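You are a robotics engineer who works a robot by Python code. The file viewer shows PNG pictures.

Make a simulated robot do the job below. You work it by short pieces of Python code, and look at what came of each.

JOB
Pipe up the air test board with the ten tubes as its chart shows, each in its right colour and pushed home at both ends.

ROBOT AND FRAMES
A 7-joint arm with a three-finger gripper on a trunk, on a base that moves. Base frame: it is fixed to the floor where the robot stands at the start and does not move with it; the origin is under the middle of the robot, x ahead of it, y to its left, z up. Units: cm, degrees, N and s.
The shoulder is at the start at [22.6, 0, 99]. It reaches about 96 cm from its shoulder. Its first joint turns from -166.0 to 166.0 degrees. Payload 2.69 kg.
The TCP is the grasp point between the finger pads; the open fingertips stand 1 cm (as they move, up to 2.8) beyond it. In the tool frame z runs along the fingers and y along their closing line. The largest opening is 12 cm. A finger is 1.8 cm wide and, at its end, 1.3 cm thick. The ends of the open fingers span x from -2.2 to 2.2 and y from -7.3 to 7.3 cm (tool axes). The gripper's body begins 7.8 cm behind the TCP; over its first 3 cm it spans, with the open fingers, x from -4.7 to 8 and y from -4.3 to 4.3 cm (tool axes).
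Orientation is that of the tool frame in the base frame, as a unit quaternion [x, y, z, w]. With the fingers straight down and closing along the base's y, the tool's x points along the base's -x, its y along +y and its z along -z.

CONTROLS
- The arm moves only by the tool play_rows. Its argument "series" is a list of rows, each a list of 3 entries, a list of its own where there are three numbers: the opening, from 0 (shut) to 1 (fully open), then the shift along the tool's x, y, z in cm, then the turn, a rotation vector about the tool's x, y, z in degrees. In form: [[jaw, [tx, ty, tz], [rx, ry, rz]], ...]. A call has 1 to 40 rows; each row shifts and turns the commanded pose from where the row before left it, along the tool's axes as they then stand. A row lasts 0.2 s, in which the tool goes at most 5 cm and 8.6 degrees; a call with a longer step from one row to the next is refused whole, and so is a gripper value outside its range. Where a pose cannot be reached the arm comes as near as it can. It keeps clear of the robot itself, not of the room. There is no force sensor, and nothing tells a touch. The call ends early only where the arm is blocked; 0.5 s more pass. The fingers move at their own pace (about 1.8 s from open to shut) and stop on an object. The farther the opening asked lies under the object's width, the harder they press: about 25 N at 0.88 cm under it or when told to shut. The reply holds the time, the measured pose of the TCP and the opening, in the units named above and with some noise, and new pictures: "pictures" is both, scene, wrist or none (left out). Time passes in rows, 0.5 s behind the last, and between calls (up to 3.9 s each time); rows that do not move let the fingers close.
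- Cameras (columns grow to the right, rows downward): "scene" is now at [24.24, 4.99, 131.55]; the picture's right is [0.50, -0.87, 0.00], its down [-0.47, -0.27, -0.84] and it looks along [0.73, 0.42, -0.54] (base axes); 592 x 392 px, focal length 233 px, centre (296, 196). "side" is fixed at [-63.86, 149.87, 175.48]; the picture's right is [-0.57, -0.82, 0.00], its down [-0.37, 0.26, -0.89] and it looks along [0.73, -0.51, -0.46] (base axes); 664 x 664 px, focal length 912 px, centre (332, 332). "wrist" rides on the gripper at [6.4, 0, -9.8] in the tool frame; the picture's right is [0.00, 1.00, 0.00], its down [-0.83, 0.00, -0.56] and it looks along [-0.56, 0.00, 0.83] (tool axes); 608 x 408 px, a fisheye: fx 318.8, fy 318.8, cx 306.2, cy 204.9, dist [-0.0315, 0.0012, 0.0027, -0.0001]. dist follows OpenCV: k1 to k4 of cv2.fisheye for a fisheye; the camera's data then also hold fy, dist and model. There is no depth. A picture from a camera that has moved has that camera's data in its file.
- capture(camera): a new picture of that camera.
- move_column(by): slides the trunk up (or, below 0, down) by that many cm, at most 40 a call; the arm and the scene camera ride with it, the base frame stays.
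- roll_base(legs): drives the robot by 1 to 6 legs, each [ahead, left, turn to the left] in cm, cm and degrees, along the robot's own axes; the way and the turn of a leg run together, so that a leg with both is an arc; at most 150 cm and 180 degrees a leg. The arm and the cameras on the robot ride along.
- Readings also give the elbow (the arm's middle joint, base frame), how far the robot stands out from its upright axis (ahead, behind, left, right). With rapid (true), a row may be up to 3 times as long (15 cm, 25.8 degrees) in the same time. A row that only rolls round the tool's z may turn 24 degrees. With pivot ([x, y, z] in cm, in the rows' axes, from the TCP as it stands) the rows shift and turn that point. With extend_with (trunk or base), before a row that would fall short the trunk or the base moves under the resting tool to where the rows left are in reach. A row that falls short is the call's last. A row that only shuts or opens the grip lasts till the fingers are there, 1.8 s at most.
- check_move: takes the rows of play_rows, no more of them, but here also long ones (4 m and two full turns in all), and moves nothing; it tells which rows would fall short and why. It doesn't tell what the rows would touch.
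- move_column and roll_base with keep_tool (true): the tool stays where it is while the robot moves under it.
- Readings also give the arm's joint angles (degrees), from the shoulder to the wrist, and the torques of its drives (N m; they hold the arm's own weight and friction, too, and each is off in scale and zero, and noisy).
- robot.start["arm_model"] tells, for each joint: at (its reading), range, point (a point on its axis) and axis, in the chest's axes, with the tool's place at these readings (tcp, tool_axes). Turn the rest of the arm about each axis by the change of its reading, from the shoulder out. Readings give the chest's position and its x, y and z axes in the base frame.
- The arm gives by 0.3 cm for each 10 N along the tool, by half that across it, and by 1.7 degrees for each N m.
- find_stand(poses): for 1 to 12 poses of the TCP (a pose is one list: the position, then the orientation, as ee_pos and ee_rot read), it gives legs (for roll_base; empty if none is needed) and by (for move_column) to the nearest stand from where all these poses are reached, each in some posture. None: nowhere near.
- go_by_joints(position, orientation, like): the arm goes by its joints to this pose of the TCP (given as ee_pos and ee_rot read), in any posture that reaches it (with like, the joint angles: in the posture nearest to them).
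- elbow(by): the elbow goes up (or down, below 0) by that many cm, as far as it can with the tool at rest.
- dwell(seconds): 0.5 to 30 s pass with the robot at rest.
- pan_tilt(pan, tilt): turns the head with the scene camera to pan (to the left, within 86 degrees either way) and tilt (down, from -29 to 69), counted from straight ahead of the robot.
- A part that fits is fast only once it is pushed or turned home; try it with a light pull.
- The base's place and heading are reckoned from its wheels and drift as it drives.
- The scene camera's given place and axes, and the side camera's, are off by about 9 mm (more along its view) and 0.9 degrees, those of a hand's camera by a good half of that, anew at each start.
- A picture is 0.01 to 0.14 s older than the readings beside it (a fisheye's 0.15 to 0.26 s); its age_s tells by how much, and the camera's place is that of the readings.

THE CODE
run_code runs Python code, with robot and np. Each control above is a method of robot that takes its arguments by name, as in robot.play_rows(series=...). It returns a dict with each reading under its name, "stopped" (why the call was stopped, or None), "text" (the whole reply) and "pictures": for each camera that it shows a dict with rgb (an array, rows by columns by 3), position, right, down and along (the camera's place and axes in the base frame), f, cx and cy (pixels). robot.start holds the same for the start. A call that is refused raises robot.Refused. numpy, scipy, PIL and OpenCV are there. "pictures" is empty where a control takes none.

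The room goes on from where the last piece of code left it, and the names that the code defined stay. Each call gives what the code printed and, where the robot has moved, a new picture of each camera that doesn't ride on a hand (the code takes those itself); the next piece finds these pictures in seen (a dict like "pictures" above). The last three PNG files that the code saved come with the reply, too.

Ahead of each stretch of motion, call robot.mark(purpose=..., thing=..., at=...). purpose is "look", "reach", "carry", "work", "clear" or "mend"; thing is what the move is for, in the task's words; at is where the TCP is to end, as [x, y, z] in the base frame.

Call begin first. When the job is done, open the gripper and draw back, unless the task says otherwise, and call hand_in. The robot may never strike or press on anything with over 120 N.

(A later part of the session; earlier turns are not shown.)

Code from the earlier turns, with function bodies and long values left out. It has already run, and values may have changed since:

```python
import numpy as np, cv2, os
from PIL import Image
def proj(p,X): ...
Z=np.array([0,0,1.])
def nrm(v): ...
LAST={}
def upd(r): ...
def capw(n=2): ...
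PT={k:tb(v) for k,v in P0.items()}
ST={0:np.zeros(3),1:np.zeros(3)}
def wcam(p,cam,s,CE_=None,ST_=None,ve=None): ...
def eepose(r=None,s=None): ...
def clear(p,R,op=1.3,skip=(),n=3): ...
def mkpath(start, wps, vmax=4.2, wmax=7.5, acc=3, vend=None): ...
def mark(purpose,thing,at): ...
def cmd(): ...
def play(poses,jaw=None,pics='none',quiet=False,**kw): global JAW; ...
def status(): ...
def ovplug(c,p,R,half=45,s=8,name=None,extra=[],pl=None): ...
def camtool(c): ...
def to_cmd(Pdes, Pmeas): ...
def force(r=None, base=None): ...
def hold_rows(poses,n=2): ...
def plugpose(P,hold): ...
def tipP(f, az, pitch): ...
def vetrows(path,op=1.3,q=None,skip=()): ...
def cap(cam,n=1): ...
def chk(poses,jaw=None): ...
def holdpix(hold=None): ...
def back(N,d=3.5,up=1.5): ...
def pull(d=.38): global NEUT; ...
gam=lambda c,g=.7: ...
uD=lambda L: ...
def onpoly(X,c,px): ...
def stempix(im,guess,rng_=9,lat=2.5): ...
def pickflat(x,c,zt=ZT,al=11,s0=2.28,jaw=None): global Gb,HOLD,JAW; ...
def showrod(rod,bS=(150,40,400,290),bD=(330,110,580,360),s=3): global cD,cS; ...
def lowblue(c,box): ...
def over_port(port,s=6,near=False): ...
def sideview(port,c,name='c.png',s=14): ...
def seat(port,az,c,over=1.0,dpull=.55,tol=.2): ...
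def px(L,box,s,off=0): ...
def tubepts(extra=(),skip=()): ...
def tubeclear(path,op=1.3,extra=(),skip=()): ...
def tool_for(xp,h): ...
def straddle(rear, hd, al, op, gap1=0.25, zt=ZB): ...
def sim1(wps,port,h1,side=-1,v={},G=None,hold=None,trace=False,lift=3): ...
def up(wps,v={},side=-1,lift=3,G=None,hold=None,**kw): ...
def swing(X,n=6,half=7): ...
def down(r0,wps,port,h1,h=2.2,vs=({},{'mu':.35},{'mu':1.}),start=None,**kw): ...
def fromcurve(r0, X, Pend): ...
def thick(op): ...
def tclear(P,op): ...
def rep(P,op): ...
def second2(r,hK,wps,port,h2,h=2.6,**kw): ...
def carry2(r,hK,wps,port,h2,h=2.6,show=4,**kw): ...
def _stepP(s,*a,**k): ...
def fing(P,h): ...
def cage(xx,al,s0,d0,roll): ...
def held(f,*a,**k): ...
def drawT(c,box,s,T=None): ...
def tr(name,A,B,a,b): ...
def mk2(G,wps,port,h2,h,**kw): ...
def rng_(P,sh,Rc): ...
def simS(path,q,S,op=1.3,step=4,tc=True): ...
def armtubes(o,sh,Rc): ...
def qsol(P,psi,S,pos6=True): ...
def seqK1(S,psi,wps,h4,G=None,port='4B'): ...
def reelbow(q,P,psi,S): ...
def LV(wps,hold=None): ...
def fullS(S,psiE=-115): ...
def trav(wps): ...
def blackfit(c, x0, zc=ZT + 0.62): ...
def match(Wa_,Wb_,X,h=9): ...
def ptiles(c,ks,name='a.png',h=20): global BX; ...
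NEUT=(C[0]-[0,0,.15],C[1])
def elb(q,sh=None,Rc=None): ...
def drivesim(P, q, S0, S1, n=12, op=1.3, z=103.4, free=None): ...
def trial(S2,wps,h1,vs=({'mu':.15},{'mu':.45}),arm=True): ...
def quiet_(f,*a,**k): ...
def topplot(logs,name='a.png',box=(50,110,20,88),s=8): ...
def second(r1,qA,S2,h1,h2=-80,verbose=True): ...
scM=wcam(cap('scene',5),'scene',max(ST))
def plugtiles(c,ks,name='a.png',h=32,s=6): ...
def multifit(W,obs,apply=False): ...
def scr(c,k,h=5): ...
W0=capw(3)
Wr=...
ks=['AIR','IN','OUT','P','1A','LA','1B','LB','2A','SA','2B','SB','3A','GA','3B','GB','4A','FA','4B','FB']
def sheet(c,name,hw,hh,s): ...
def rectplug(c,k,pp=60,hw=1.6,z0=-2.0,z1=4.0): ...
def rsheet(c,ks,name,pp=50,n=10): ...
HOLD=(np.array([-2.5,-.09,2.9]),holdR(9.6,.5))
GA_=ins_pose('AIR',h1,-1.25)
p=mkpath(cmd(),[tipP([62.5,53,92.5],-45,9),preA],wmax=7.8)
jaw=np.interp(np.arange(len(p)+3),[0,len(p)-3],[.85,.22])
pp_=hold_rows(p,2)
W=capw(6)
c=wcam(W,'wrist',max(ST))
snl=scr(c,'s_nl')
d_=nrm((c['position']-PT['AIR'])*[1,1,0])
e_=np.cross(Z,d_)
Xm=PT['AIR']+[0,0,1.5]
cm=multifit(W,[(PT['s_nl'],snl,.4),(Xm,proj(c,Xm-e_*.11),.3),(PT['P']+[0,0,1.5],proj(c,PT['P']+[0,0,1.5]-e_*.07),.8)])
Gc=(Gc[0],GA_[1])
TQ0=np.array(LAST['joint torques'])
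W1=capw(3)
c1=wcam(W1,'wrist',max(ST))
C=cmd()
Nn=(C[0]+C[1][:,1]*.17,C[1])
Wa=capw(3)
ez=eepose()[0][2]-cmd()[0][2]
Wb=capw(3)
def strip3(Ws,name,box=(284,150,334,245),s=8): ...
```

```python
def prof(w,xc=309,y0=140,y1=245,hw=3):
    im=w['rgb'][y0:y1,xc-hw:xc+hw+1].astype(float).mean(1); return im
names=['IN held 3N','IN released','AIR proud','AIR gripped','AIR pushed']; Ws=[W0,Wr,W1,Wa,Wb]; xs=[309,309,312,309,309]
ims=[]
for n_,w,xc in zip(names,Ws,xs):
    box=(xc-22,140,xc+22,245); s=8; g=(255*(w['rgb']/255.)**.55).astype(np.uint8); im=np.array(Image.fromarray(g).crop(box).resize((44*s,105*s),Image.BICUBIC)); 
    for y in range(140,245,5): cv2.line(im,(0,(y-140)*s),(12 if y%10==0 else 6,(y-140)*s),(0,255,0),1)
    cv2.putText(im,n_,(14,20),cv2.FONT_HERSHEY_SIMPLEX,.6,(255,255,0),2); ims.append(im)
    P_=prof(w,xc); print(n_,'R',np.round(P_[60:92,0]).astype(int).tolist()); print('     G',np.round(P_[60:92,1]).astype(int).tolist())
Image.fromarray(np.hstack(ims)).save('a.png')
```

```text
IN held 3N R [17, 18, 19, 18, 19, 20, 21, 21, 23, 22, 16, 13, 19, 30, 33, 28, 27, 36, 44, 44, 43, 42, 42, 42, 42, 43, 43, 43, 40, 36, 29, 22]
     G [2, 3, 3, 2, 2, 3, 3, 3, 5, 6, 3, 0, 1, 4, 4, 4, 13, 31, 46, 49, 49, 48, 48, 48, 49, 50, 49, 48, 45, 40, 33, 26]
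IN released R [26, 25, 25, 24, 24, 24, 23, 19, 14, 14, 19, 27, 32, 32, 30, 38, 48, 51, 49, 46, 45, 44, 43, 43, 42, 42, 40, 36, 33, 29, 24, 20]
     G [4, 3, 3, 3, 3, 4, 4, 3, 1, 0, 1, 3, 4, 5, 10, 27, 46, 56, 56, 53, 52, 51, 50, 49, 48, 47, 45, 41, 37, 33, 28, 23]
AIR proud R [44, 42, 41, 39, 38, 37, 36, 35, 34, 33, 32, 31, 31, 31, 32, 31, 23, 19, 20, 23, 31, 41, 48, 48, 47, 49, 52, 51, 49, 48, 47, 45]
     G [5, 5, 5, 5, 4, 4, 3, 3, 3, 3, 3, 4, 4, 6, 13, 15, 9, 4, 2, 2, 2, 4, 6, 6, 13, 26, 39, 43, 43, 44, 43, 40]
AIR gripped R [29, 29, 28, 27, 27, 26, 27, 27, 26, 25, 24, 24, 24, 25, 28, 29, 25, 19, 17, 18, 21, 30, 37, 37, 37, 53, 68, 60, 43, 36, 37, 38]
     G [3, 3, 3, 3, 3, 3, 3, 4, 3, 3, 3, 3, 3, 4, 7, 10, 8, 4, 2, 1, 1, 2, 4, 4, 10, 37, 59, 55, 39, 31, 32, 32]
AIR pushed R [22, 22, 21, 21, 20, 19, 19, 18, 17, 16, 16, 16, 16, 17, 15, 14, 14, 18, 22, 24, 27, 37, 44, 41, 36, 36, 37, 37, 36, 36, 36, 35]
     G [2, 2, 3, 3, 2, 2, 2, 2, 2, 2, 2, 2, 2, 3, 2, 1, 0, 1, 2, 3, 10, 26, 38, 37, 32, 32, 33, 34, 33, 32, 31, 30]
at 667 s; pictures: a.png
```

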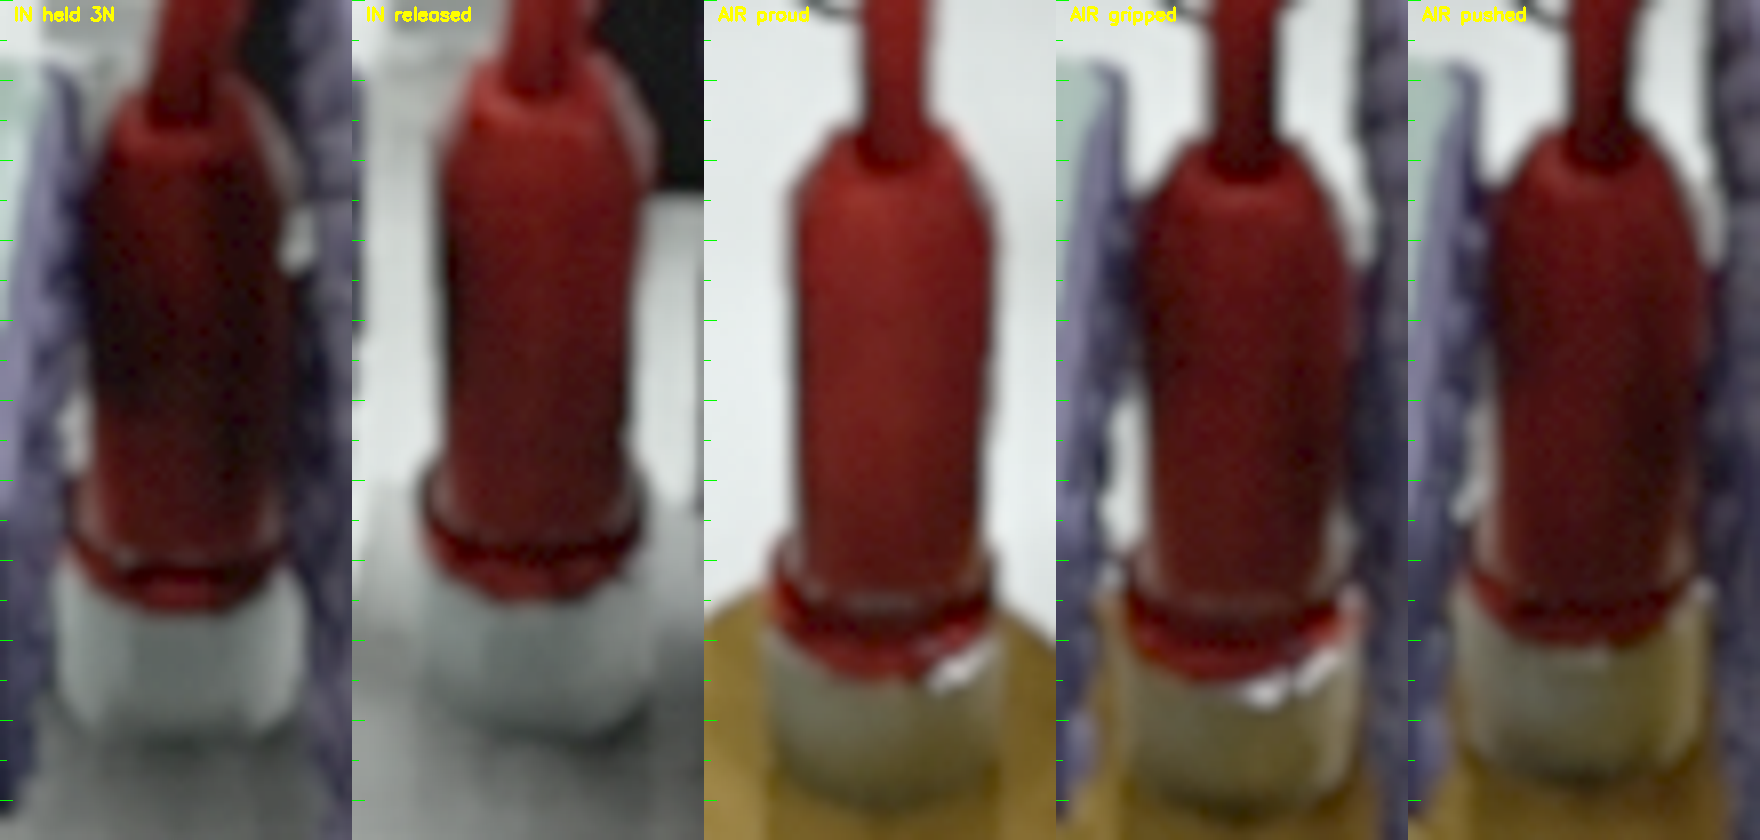

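```python
EFREE=-.08; Wc=pull(.2); play([NEUT,NEUT],quiet=True); print('neutral F',force(base=TQ0)); Wd=capw(3)
def fb(w,xc=309):
    P_=prof(w,xc); print('R',np.round(P_[64:90,0]).astype(int).tolist()); print('G',np.round(P_[64:90,1]).astype(int).tolist())
for w in(Wb,Wc,Wd): fb(w)
strip3([Wb,Wc,Wd],'a.png')
```

```text
pull: up 0.93 F [ 0.01  2.62 -2.37] ee z 90.02
neutral F [-0.4   2.52  1.94]
R [20, 19, 19, 18, 17, 16, 16, 16, 16, 17, 15, 14, 14, 18, 22, 24, 27, 37, 44, 41, 36, 36, 37, 37, 36, 36]
G [2, 2, 2, 2, 2, 2, 2, 2, 2, 3, 2, 1, 0, 1, 2, 3, 10, 26, 38, 37, 32, 32, 33, 34, 33, 32]
R [20, 20, 19, 18, 17, 15, 15, 15, 15, 16, 18, 22, 27, 36, 39, 32, 29, 36, 41, 39, 35, 35, 36, 37, 36, 35]
G [2, 2, 2, 2, 2, 1, 2, 2, 2, 2, 2, 2, 3, 7, 9, 6, 9, 23, 34, 34, 31, 31, 33, 33, 32, 31]
R [24, 23, 22, 21, 20, 19, 18, 18, 18, 19, 21, 22, 29, 39, 43, 35, 29, 34, 40, 40, 40, 40, 42, 42, 41, 40]
G [2, 3, 2, 3, 3, 2, 2, 2, 2, 2, 2, 1, 2, 7, 9, 4, 7, 21, 34, 37, 36, 37, 38, 39, 37, 35]
at 669 s; pictures: scene, side, a.png
```

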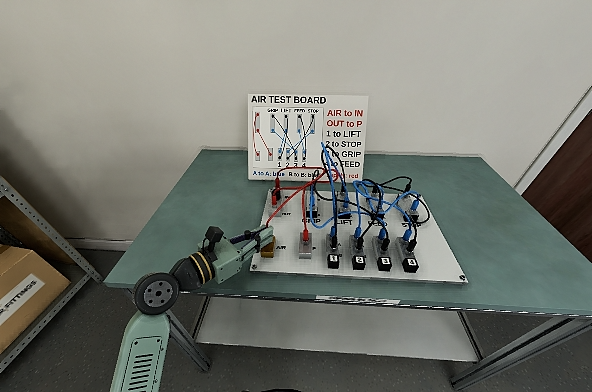

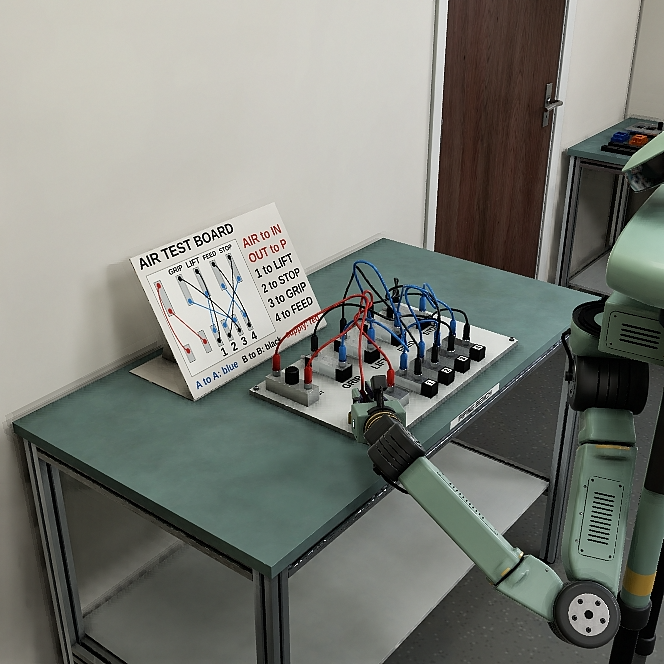

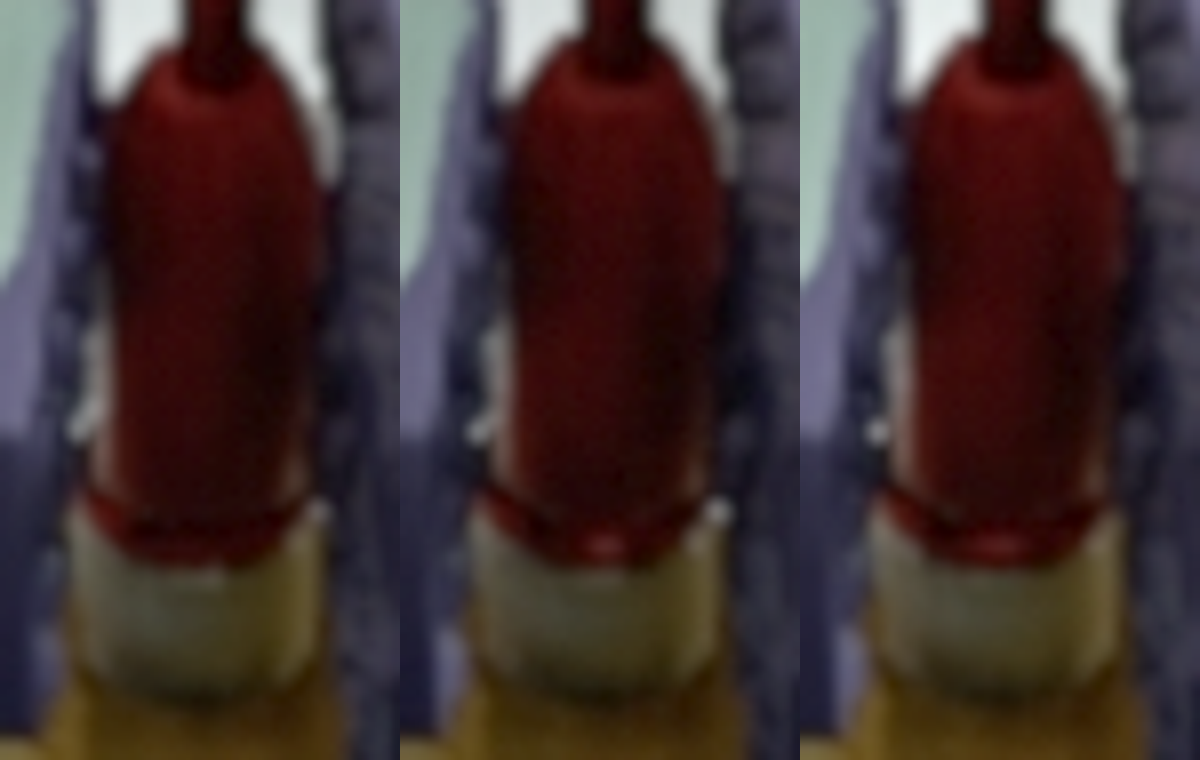

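```python
N=NEUT; PF=tipP([66,64,101],-52,6)
mark('clear','red tube end in AIR',PF[0]); play([N,N],[0,.22],quiet=True); We=capw(5); print(LAST['opening']); fb(We,310); strip3([W1,Wd,We,Wr],'a.png')
ce=wcam(We,'wrist',max(ST)); Image.fromarray(np.vstack([np.hstack([rectplug(ce,k,pp=70) for k in ks_]) for ks_ in(('AIR','P','OUT','IN','1B','2B','3B'),('GB','LB','FB','SB','FA','2A','4B'))])).save('b.png')
```

```text
2.63
R [27, 27, 26, 25, 24, 24, 25, 27, 29, 29, 30, 34, 39, 36, 35, 45, 58, 58, 44, 36, 36, 37, 36, 34, 34, 33]
G [3, 3, 3, 3, 3, 3, 3, 5, 5, 4, 3, 4, 5, 4, 10, 28, 49, 53, 40, 32, 32, 33, 31, 30, 29, 27]
at 669 s; pictures: scene, side, a.png, b.png
```

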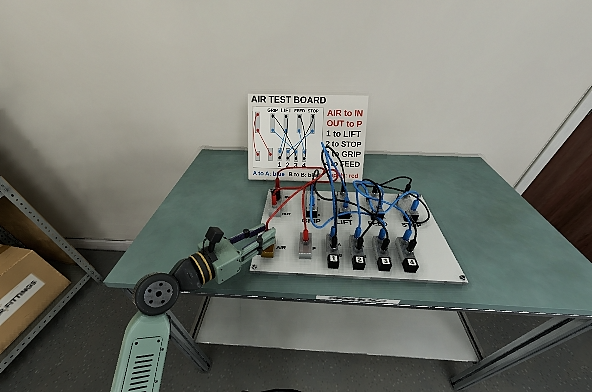

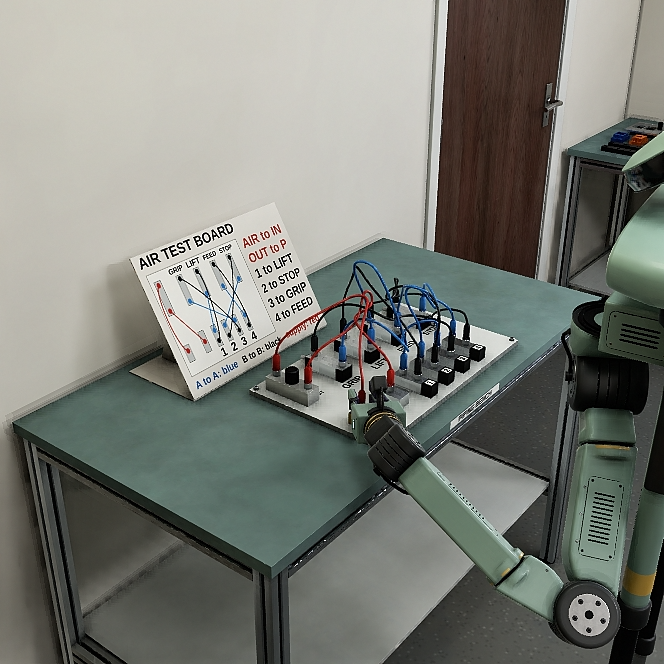

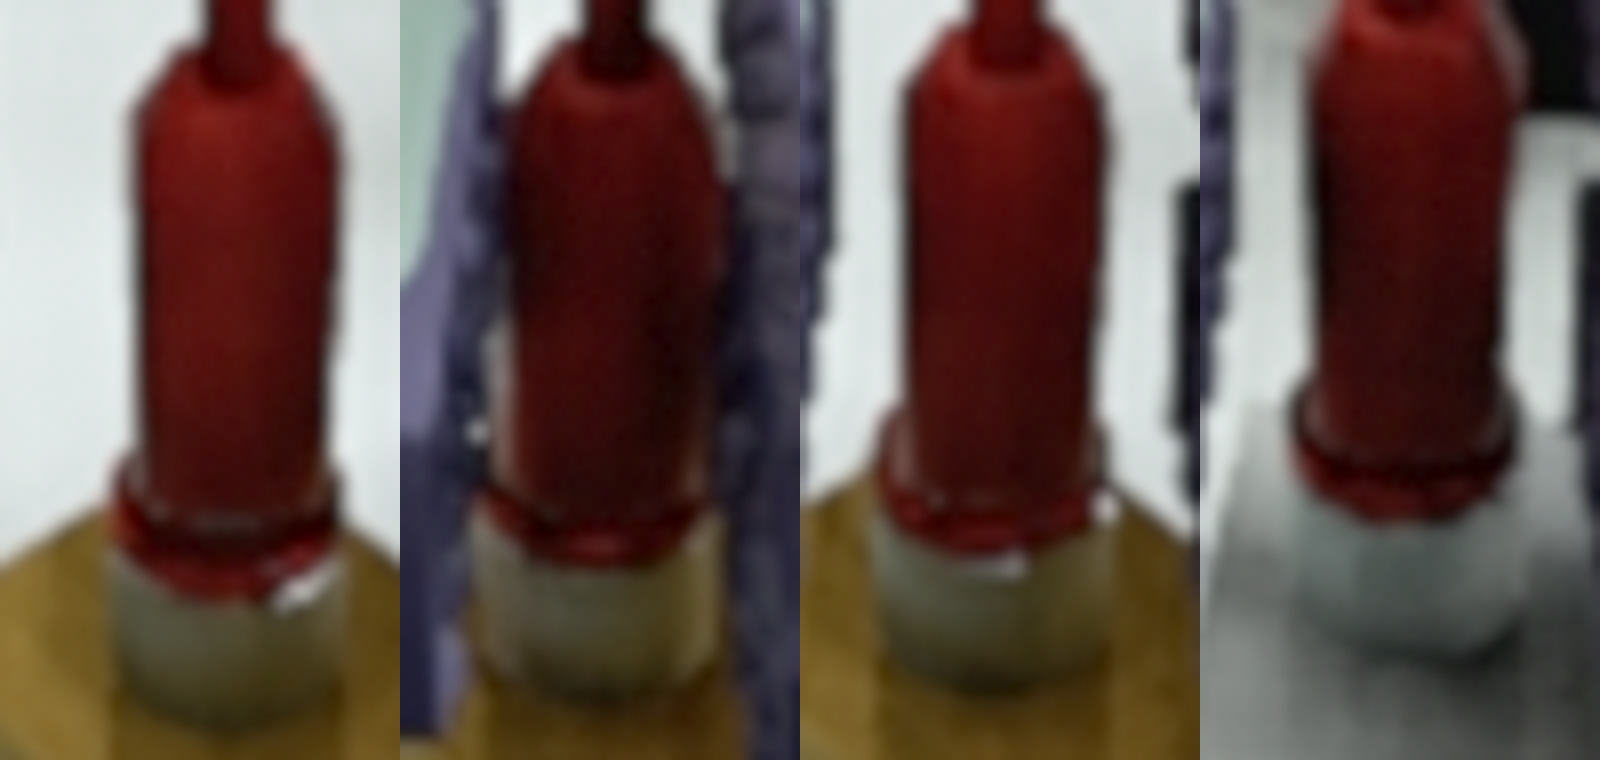

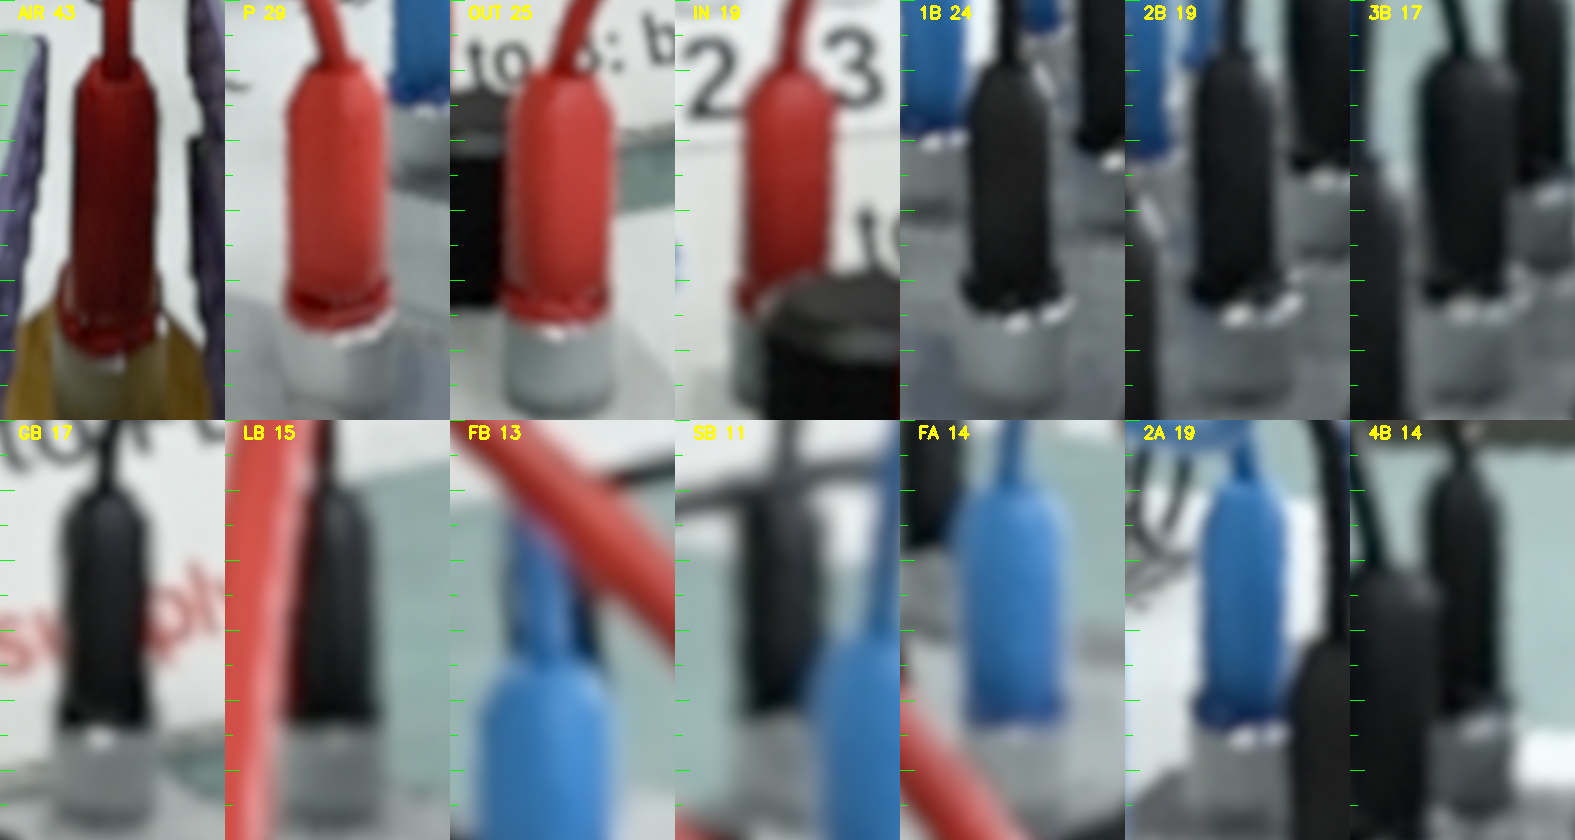

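```python
PF=tipP([60,60,102],-42,4)
p=mkpath(N,[back(N,3.2,.6),PF],wmax=7.8); jaw=np.interp(np.arange(len(p)),[0,2,len(p)-1],[.22,.22,1.0]); o=vetrows(p,2.6); print([clear(*P,op=12*j)[0] for P,j in zip(p,jaw)][::2],elb(o[-1][0])); t_=chk(p,[float(j) for j in jaw]); print(t_)
if 'every row' in t_:
    mark('clear','red tube end in AIR',PF[0]); play(p,[float(j) for j in jaw])
    W=capw(12); c=wcam(W,'wrist',max(ST)); Image.fromarray(gam(c)['rgb']).resize((1520,1020),Image.BICUBIC).save('c.png')
    sd=wcam(cap('side',12),'side',0); rsheet(c,ks,'a.png'); rsheet(sd,ks,'b.png')
```

```text
end q [-113.   53.   63.  119.   47.   70.   48.] psi 134 min margin 14.0 max step 6 arm (10.0, 'table') err 0.02
  rows 8 hand ((0.42, 'single', 'AIRplug'), 0) psi [135, 135, 135, 135, 135, 134, 134, 134]
[(0.44, 'single', 'AIRplug'), (4.36, 'pair', 'blk'), (11.72, 'panel', 'table'), (15.9, 'panel', 'table')] (array([13., 65., 83.]), array([ 40.,  78., 104.]))
every row is in reach
t 671.5 tcp [ 57.66  61.89 102.08] err [ 0.04 -0.15 -0.17] rot err [-0.21 -0.16  0.14] open 11.97 
   q [-113.1, 53.3, 62.8, 118.9, 47.7, 70.6, 47.7] psi 135 cz 103.38 tq [-1.85, 11.74, -8.51, 4.22, -1.24, -1.33, -0.27]
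at 671 s; pictures: scene, side, c.png, a.png, b.png
```

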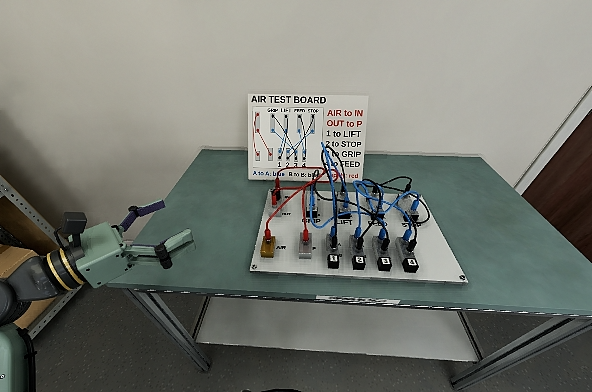

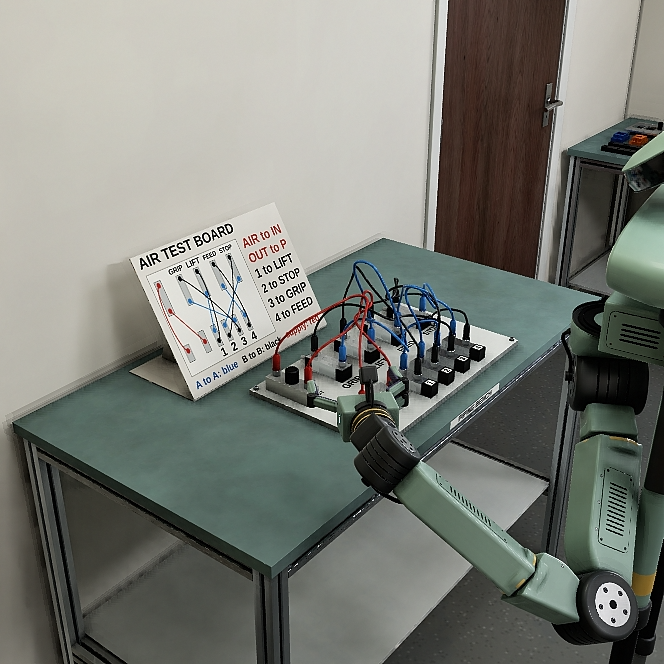

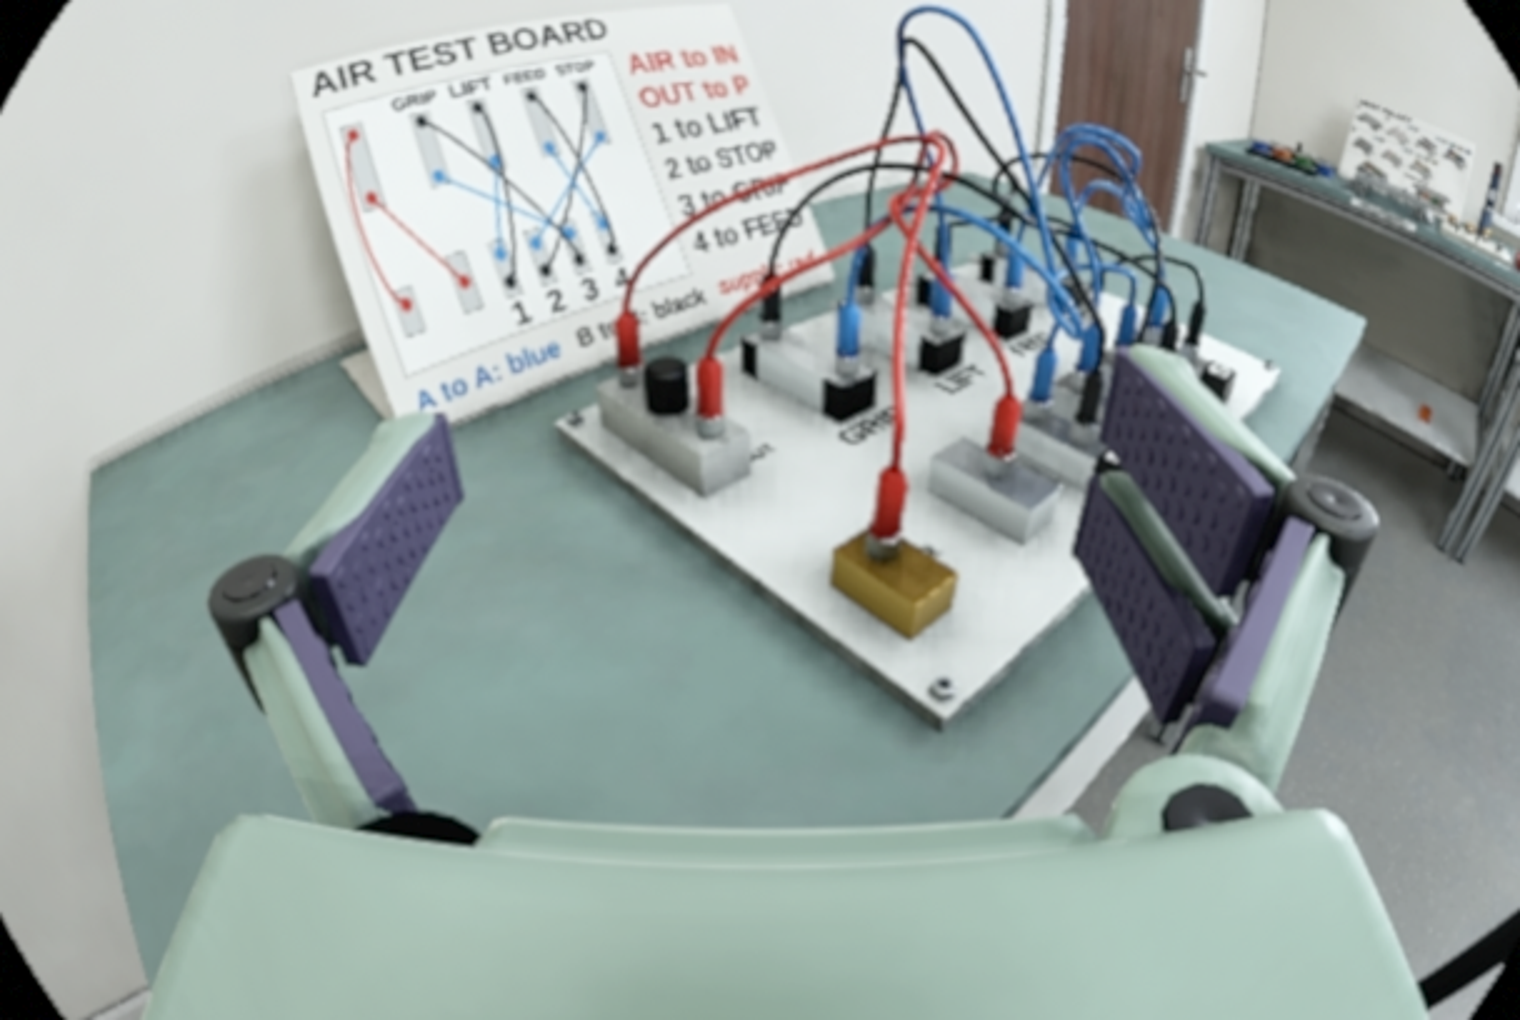

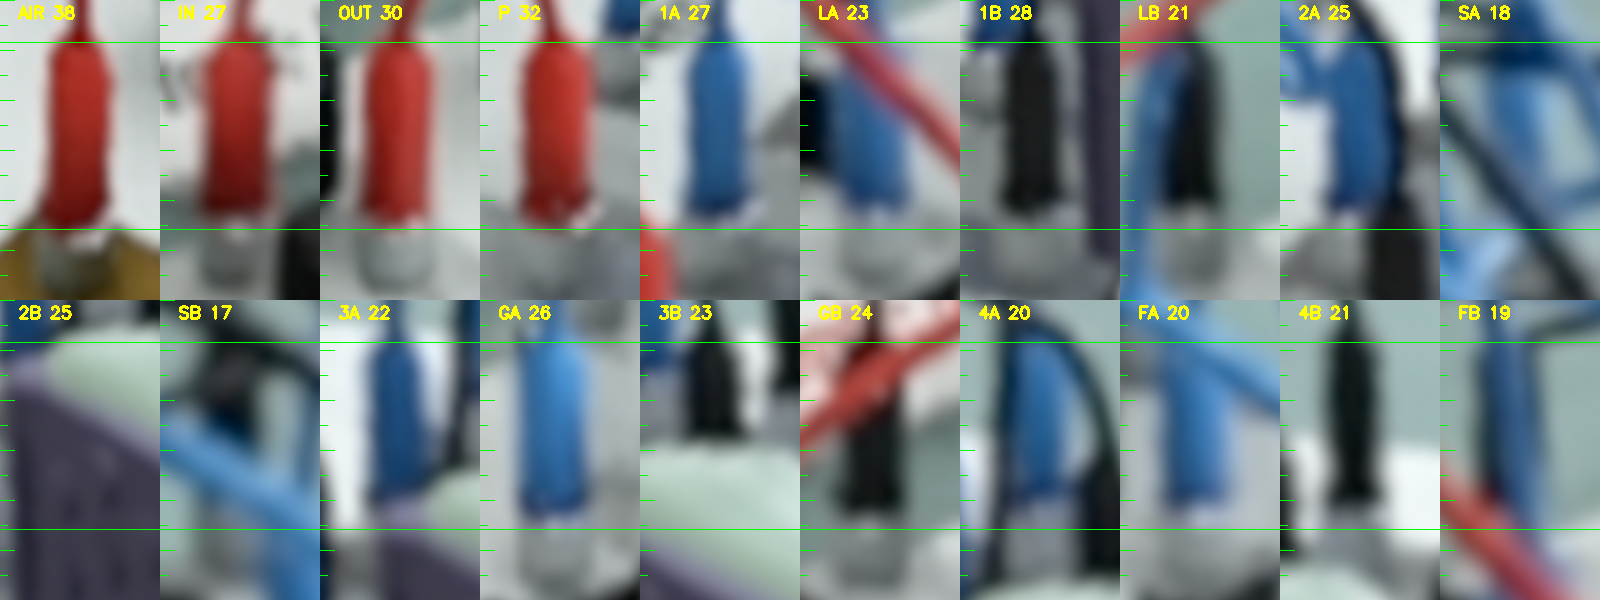

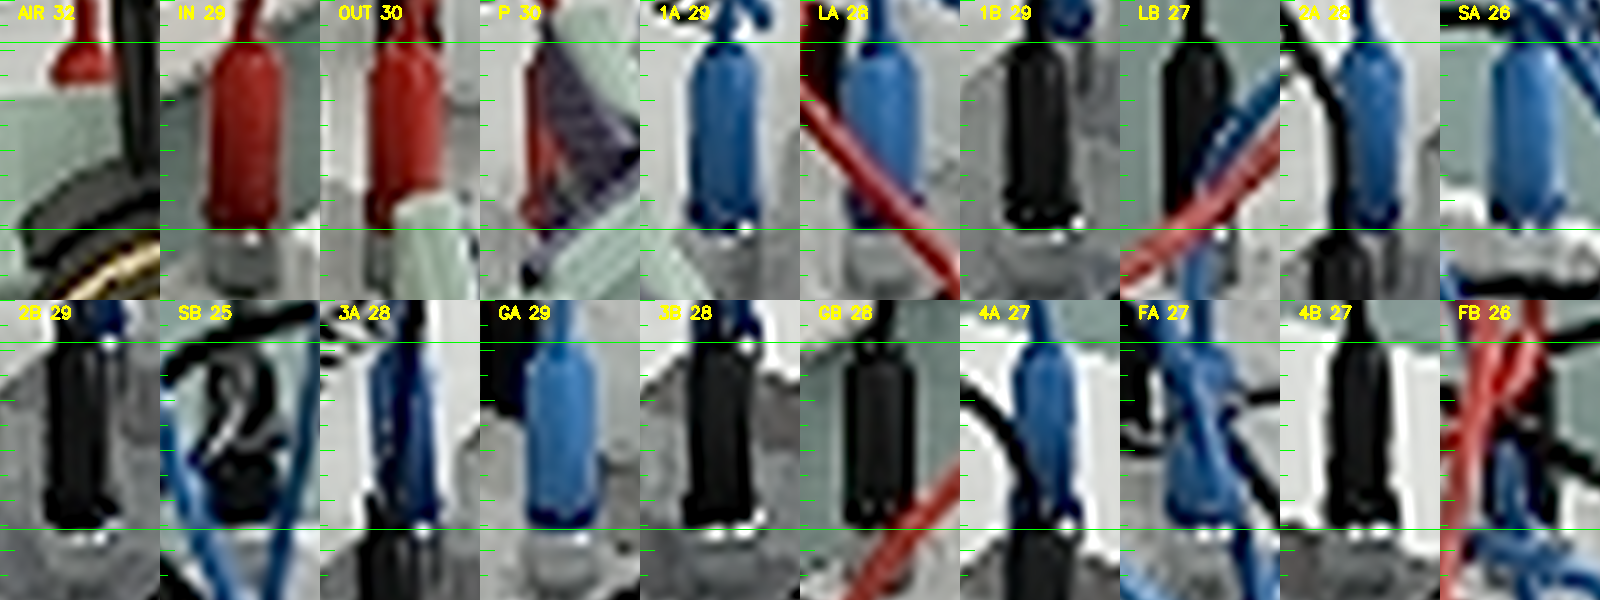

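```python
W_a=W; upd(robot.dwell(seconds=10)); W=capw(12); c2_=wcam(W,'wrist',max(ST)); sc=wcam(cap('scene',16),'scene',max(ST))
kk=['GB','LB','FB','SB','FA','SA','2B','4B']
row=lambda cc,K:np.hstack([rectplug(cc,k,pp=60) for k in K])
Image.fromarray(np.vstack([row(scM,kk),row(sc,kk),np.hstack([row(c,['AIR','P','OUT','IN']),row(c2_,['AIR','P','OUT','IN'])])])).save('a.png')
d=np.abs(W['rgb'].astype(int)-W_a['rgb'].astype(int)).max(2); print('change over 10 s',d.max(),(d>12).sum()); print(LAST['t'],LAST['opening'])
```

```text
change over 10 s 214 40079
681.5 11.97
at 681 s; pictures: scene, side, a.png
```

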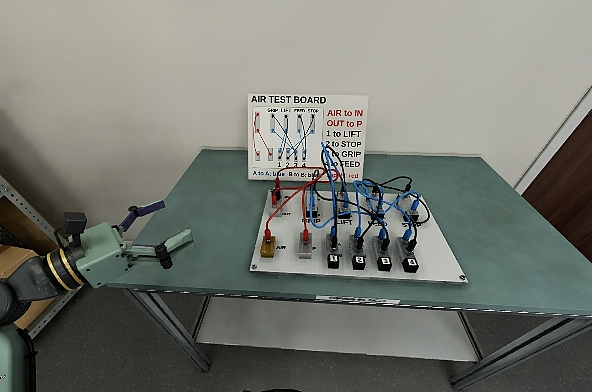

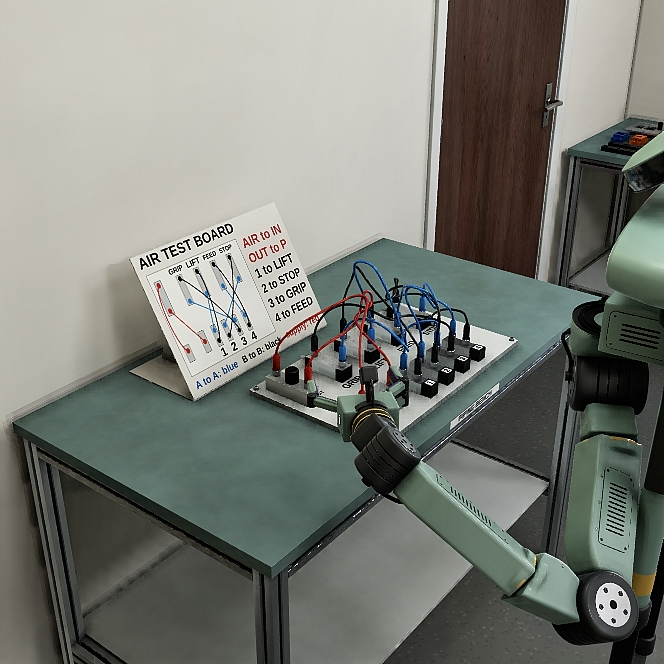

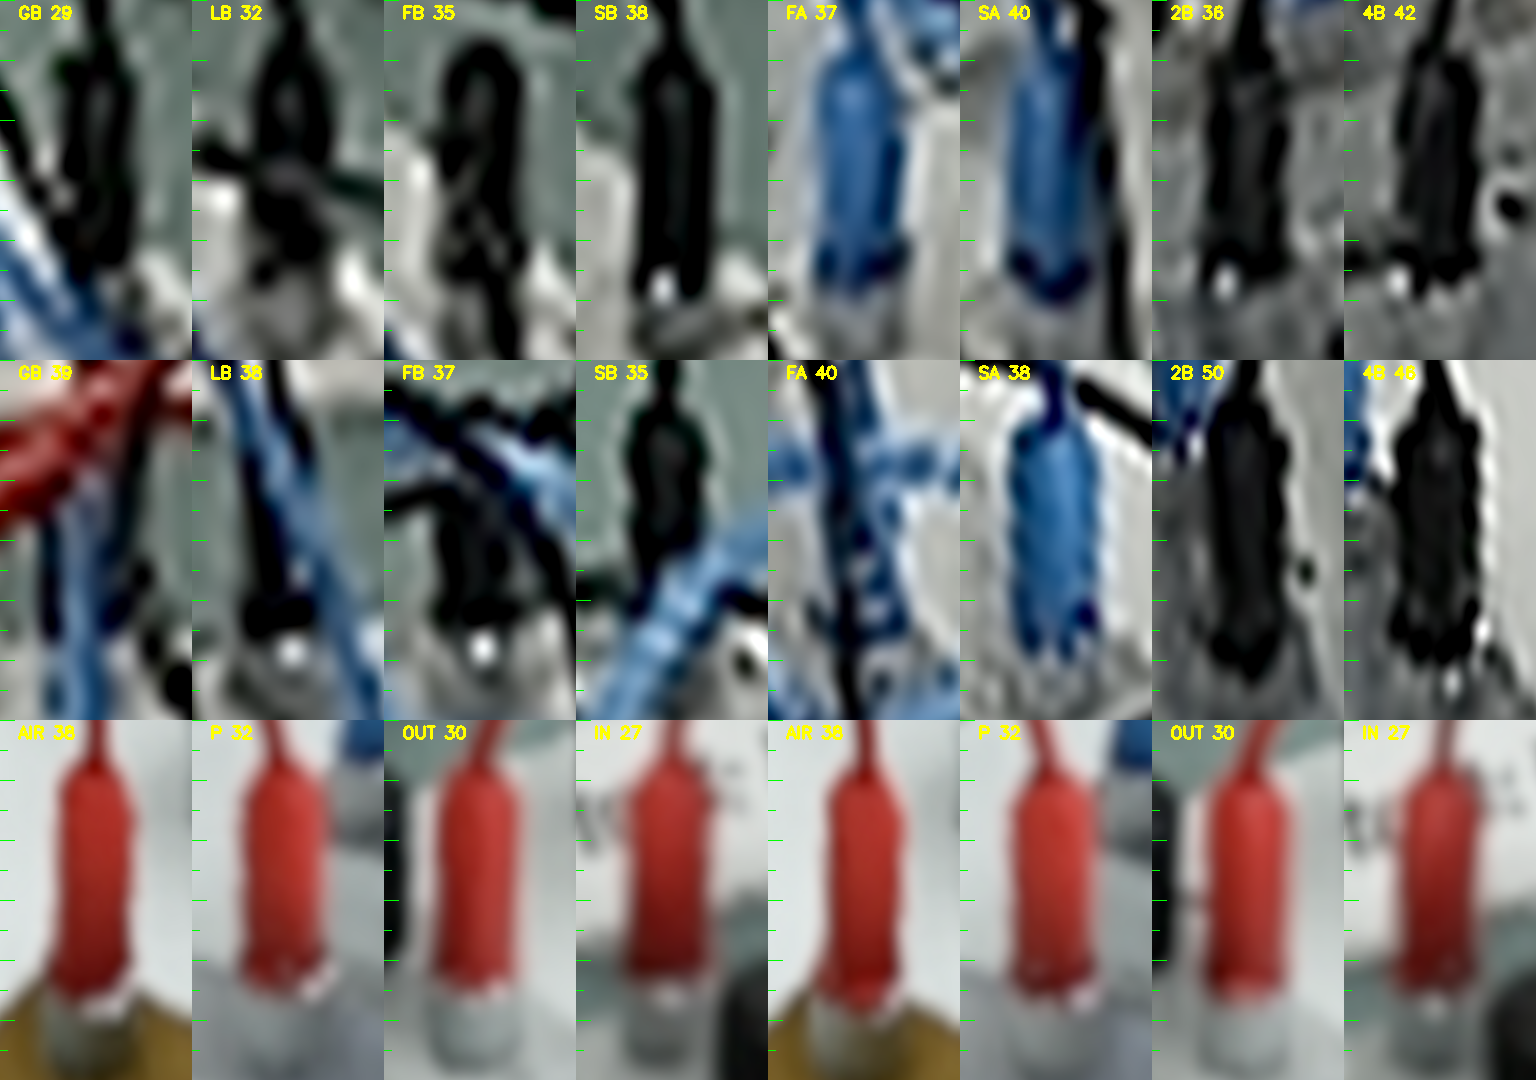

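Request:
hand_in()

```text
Handed in.
```

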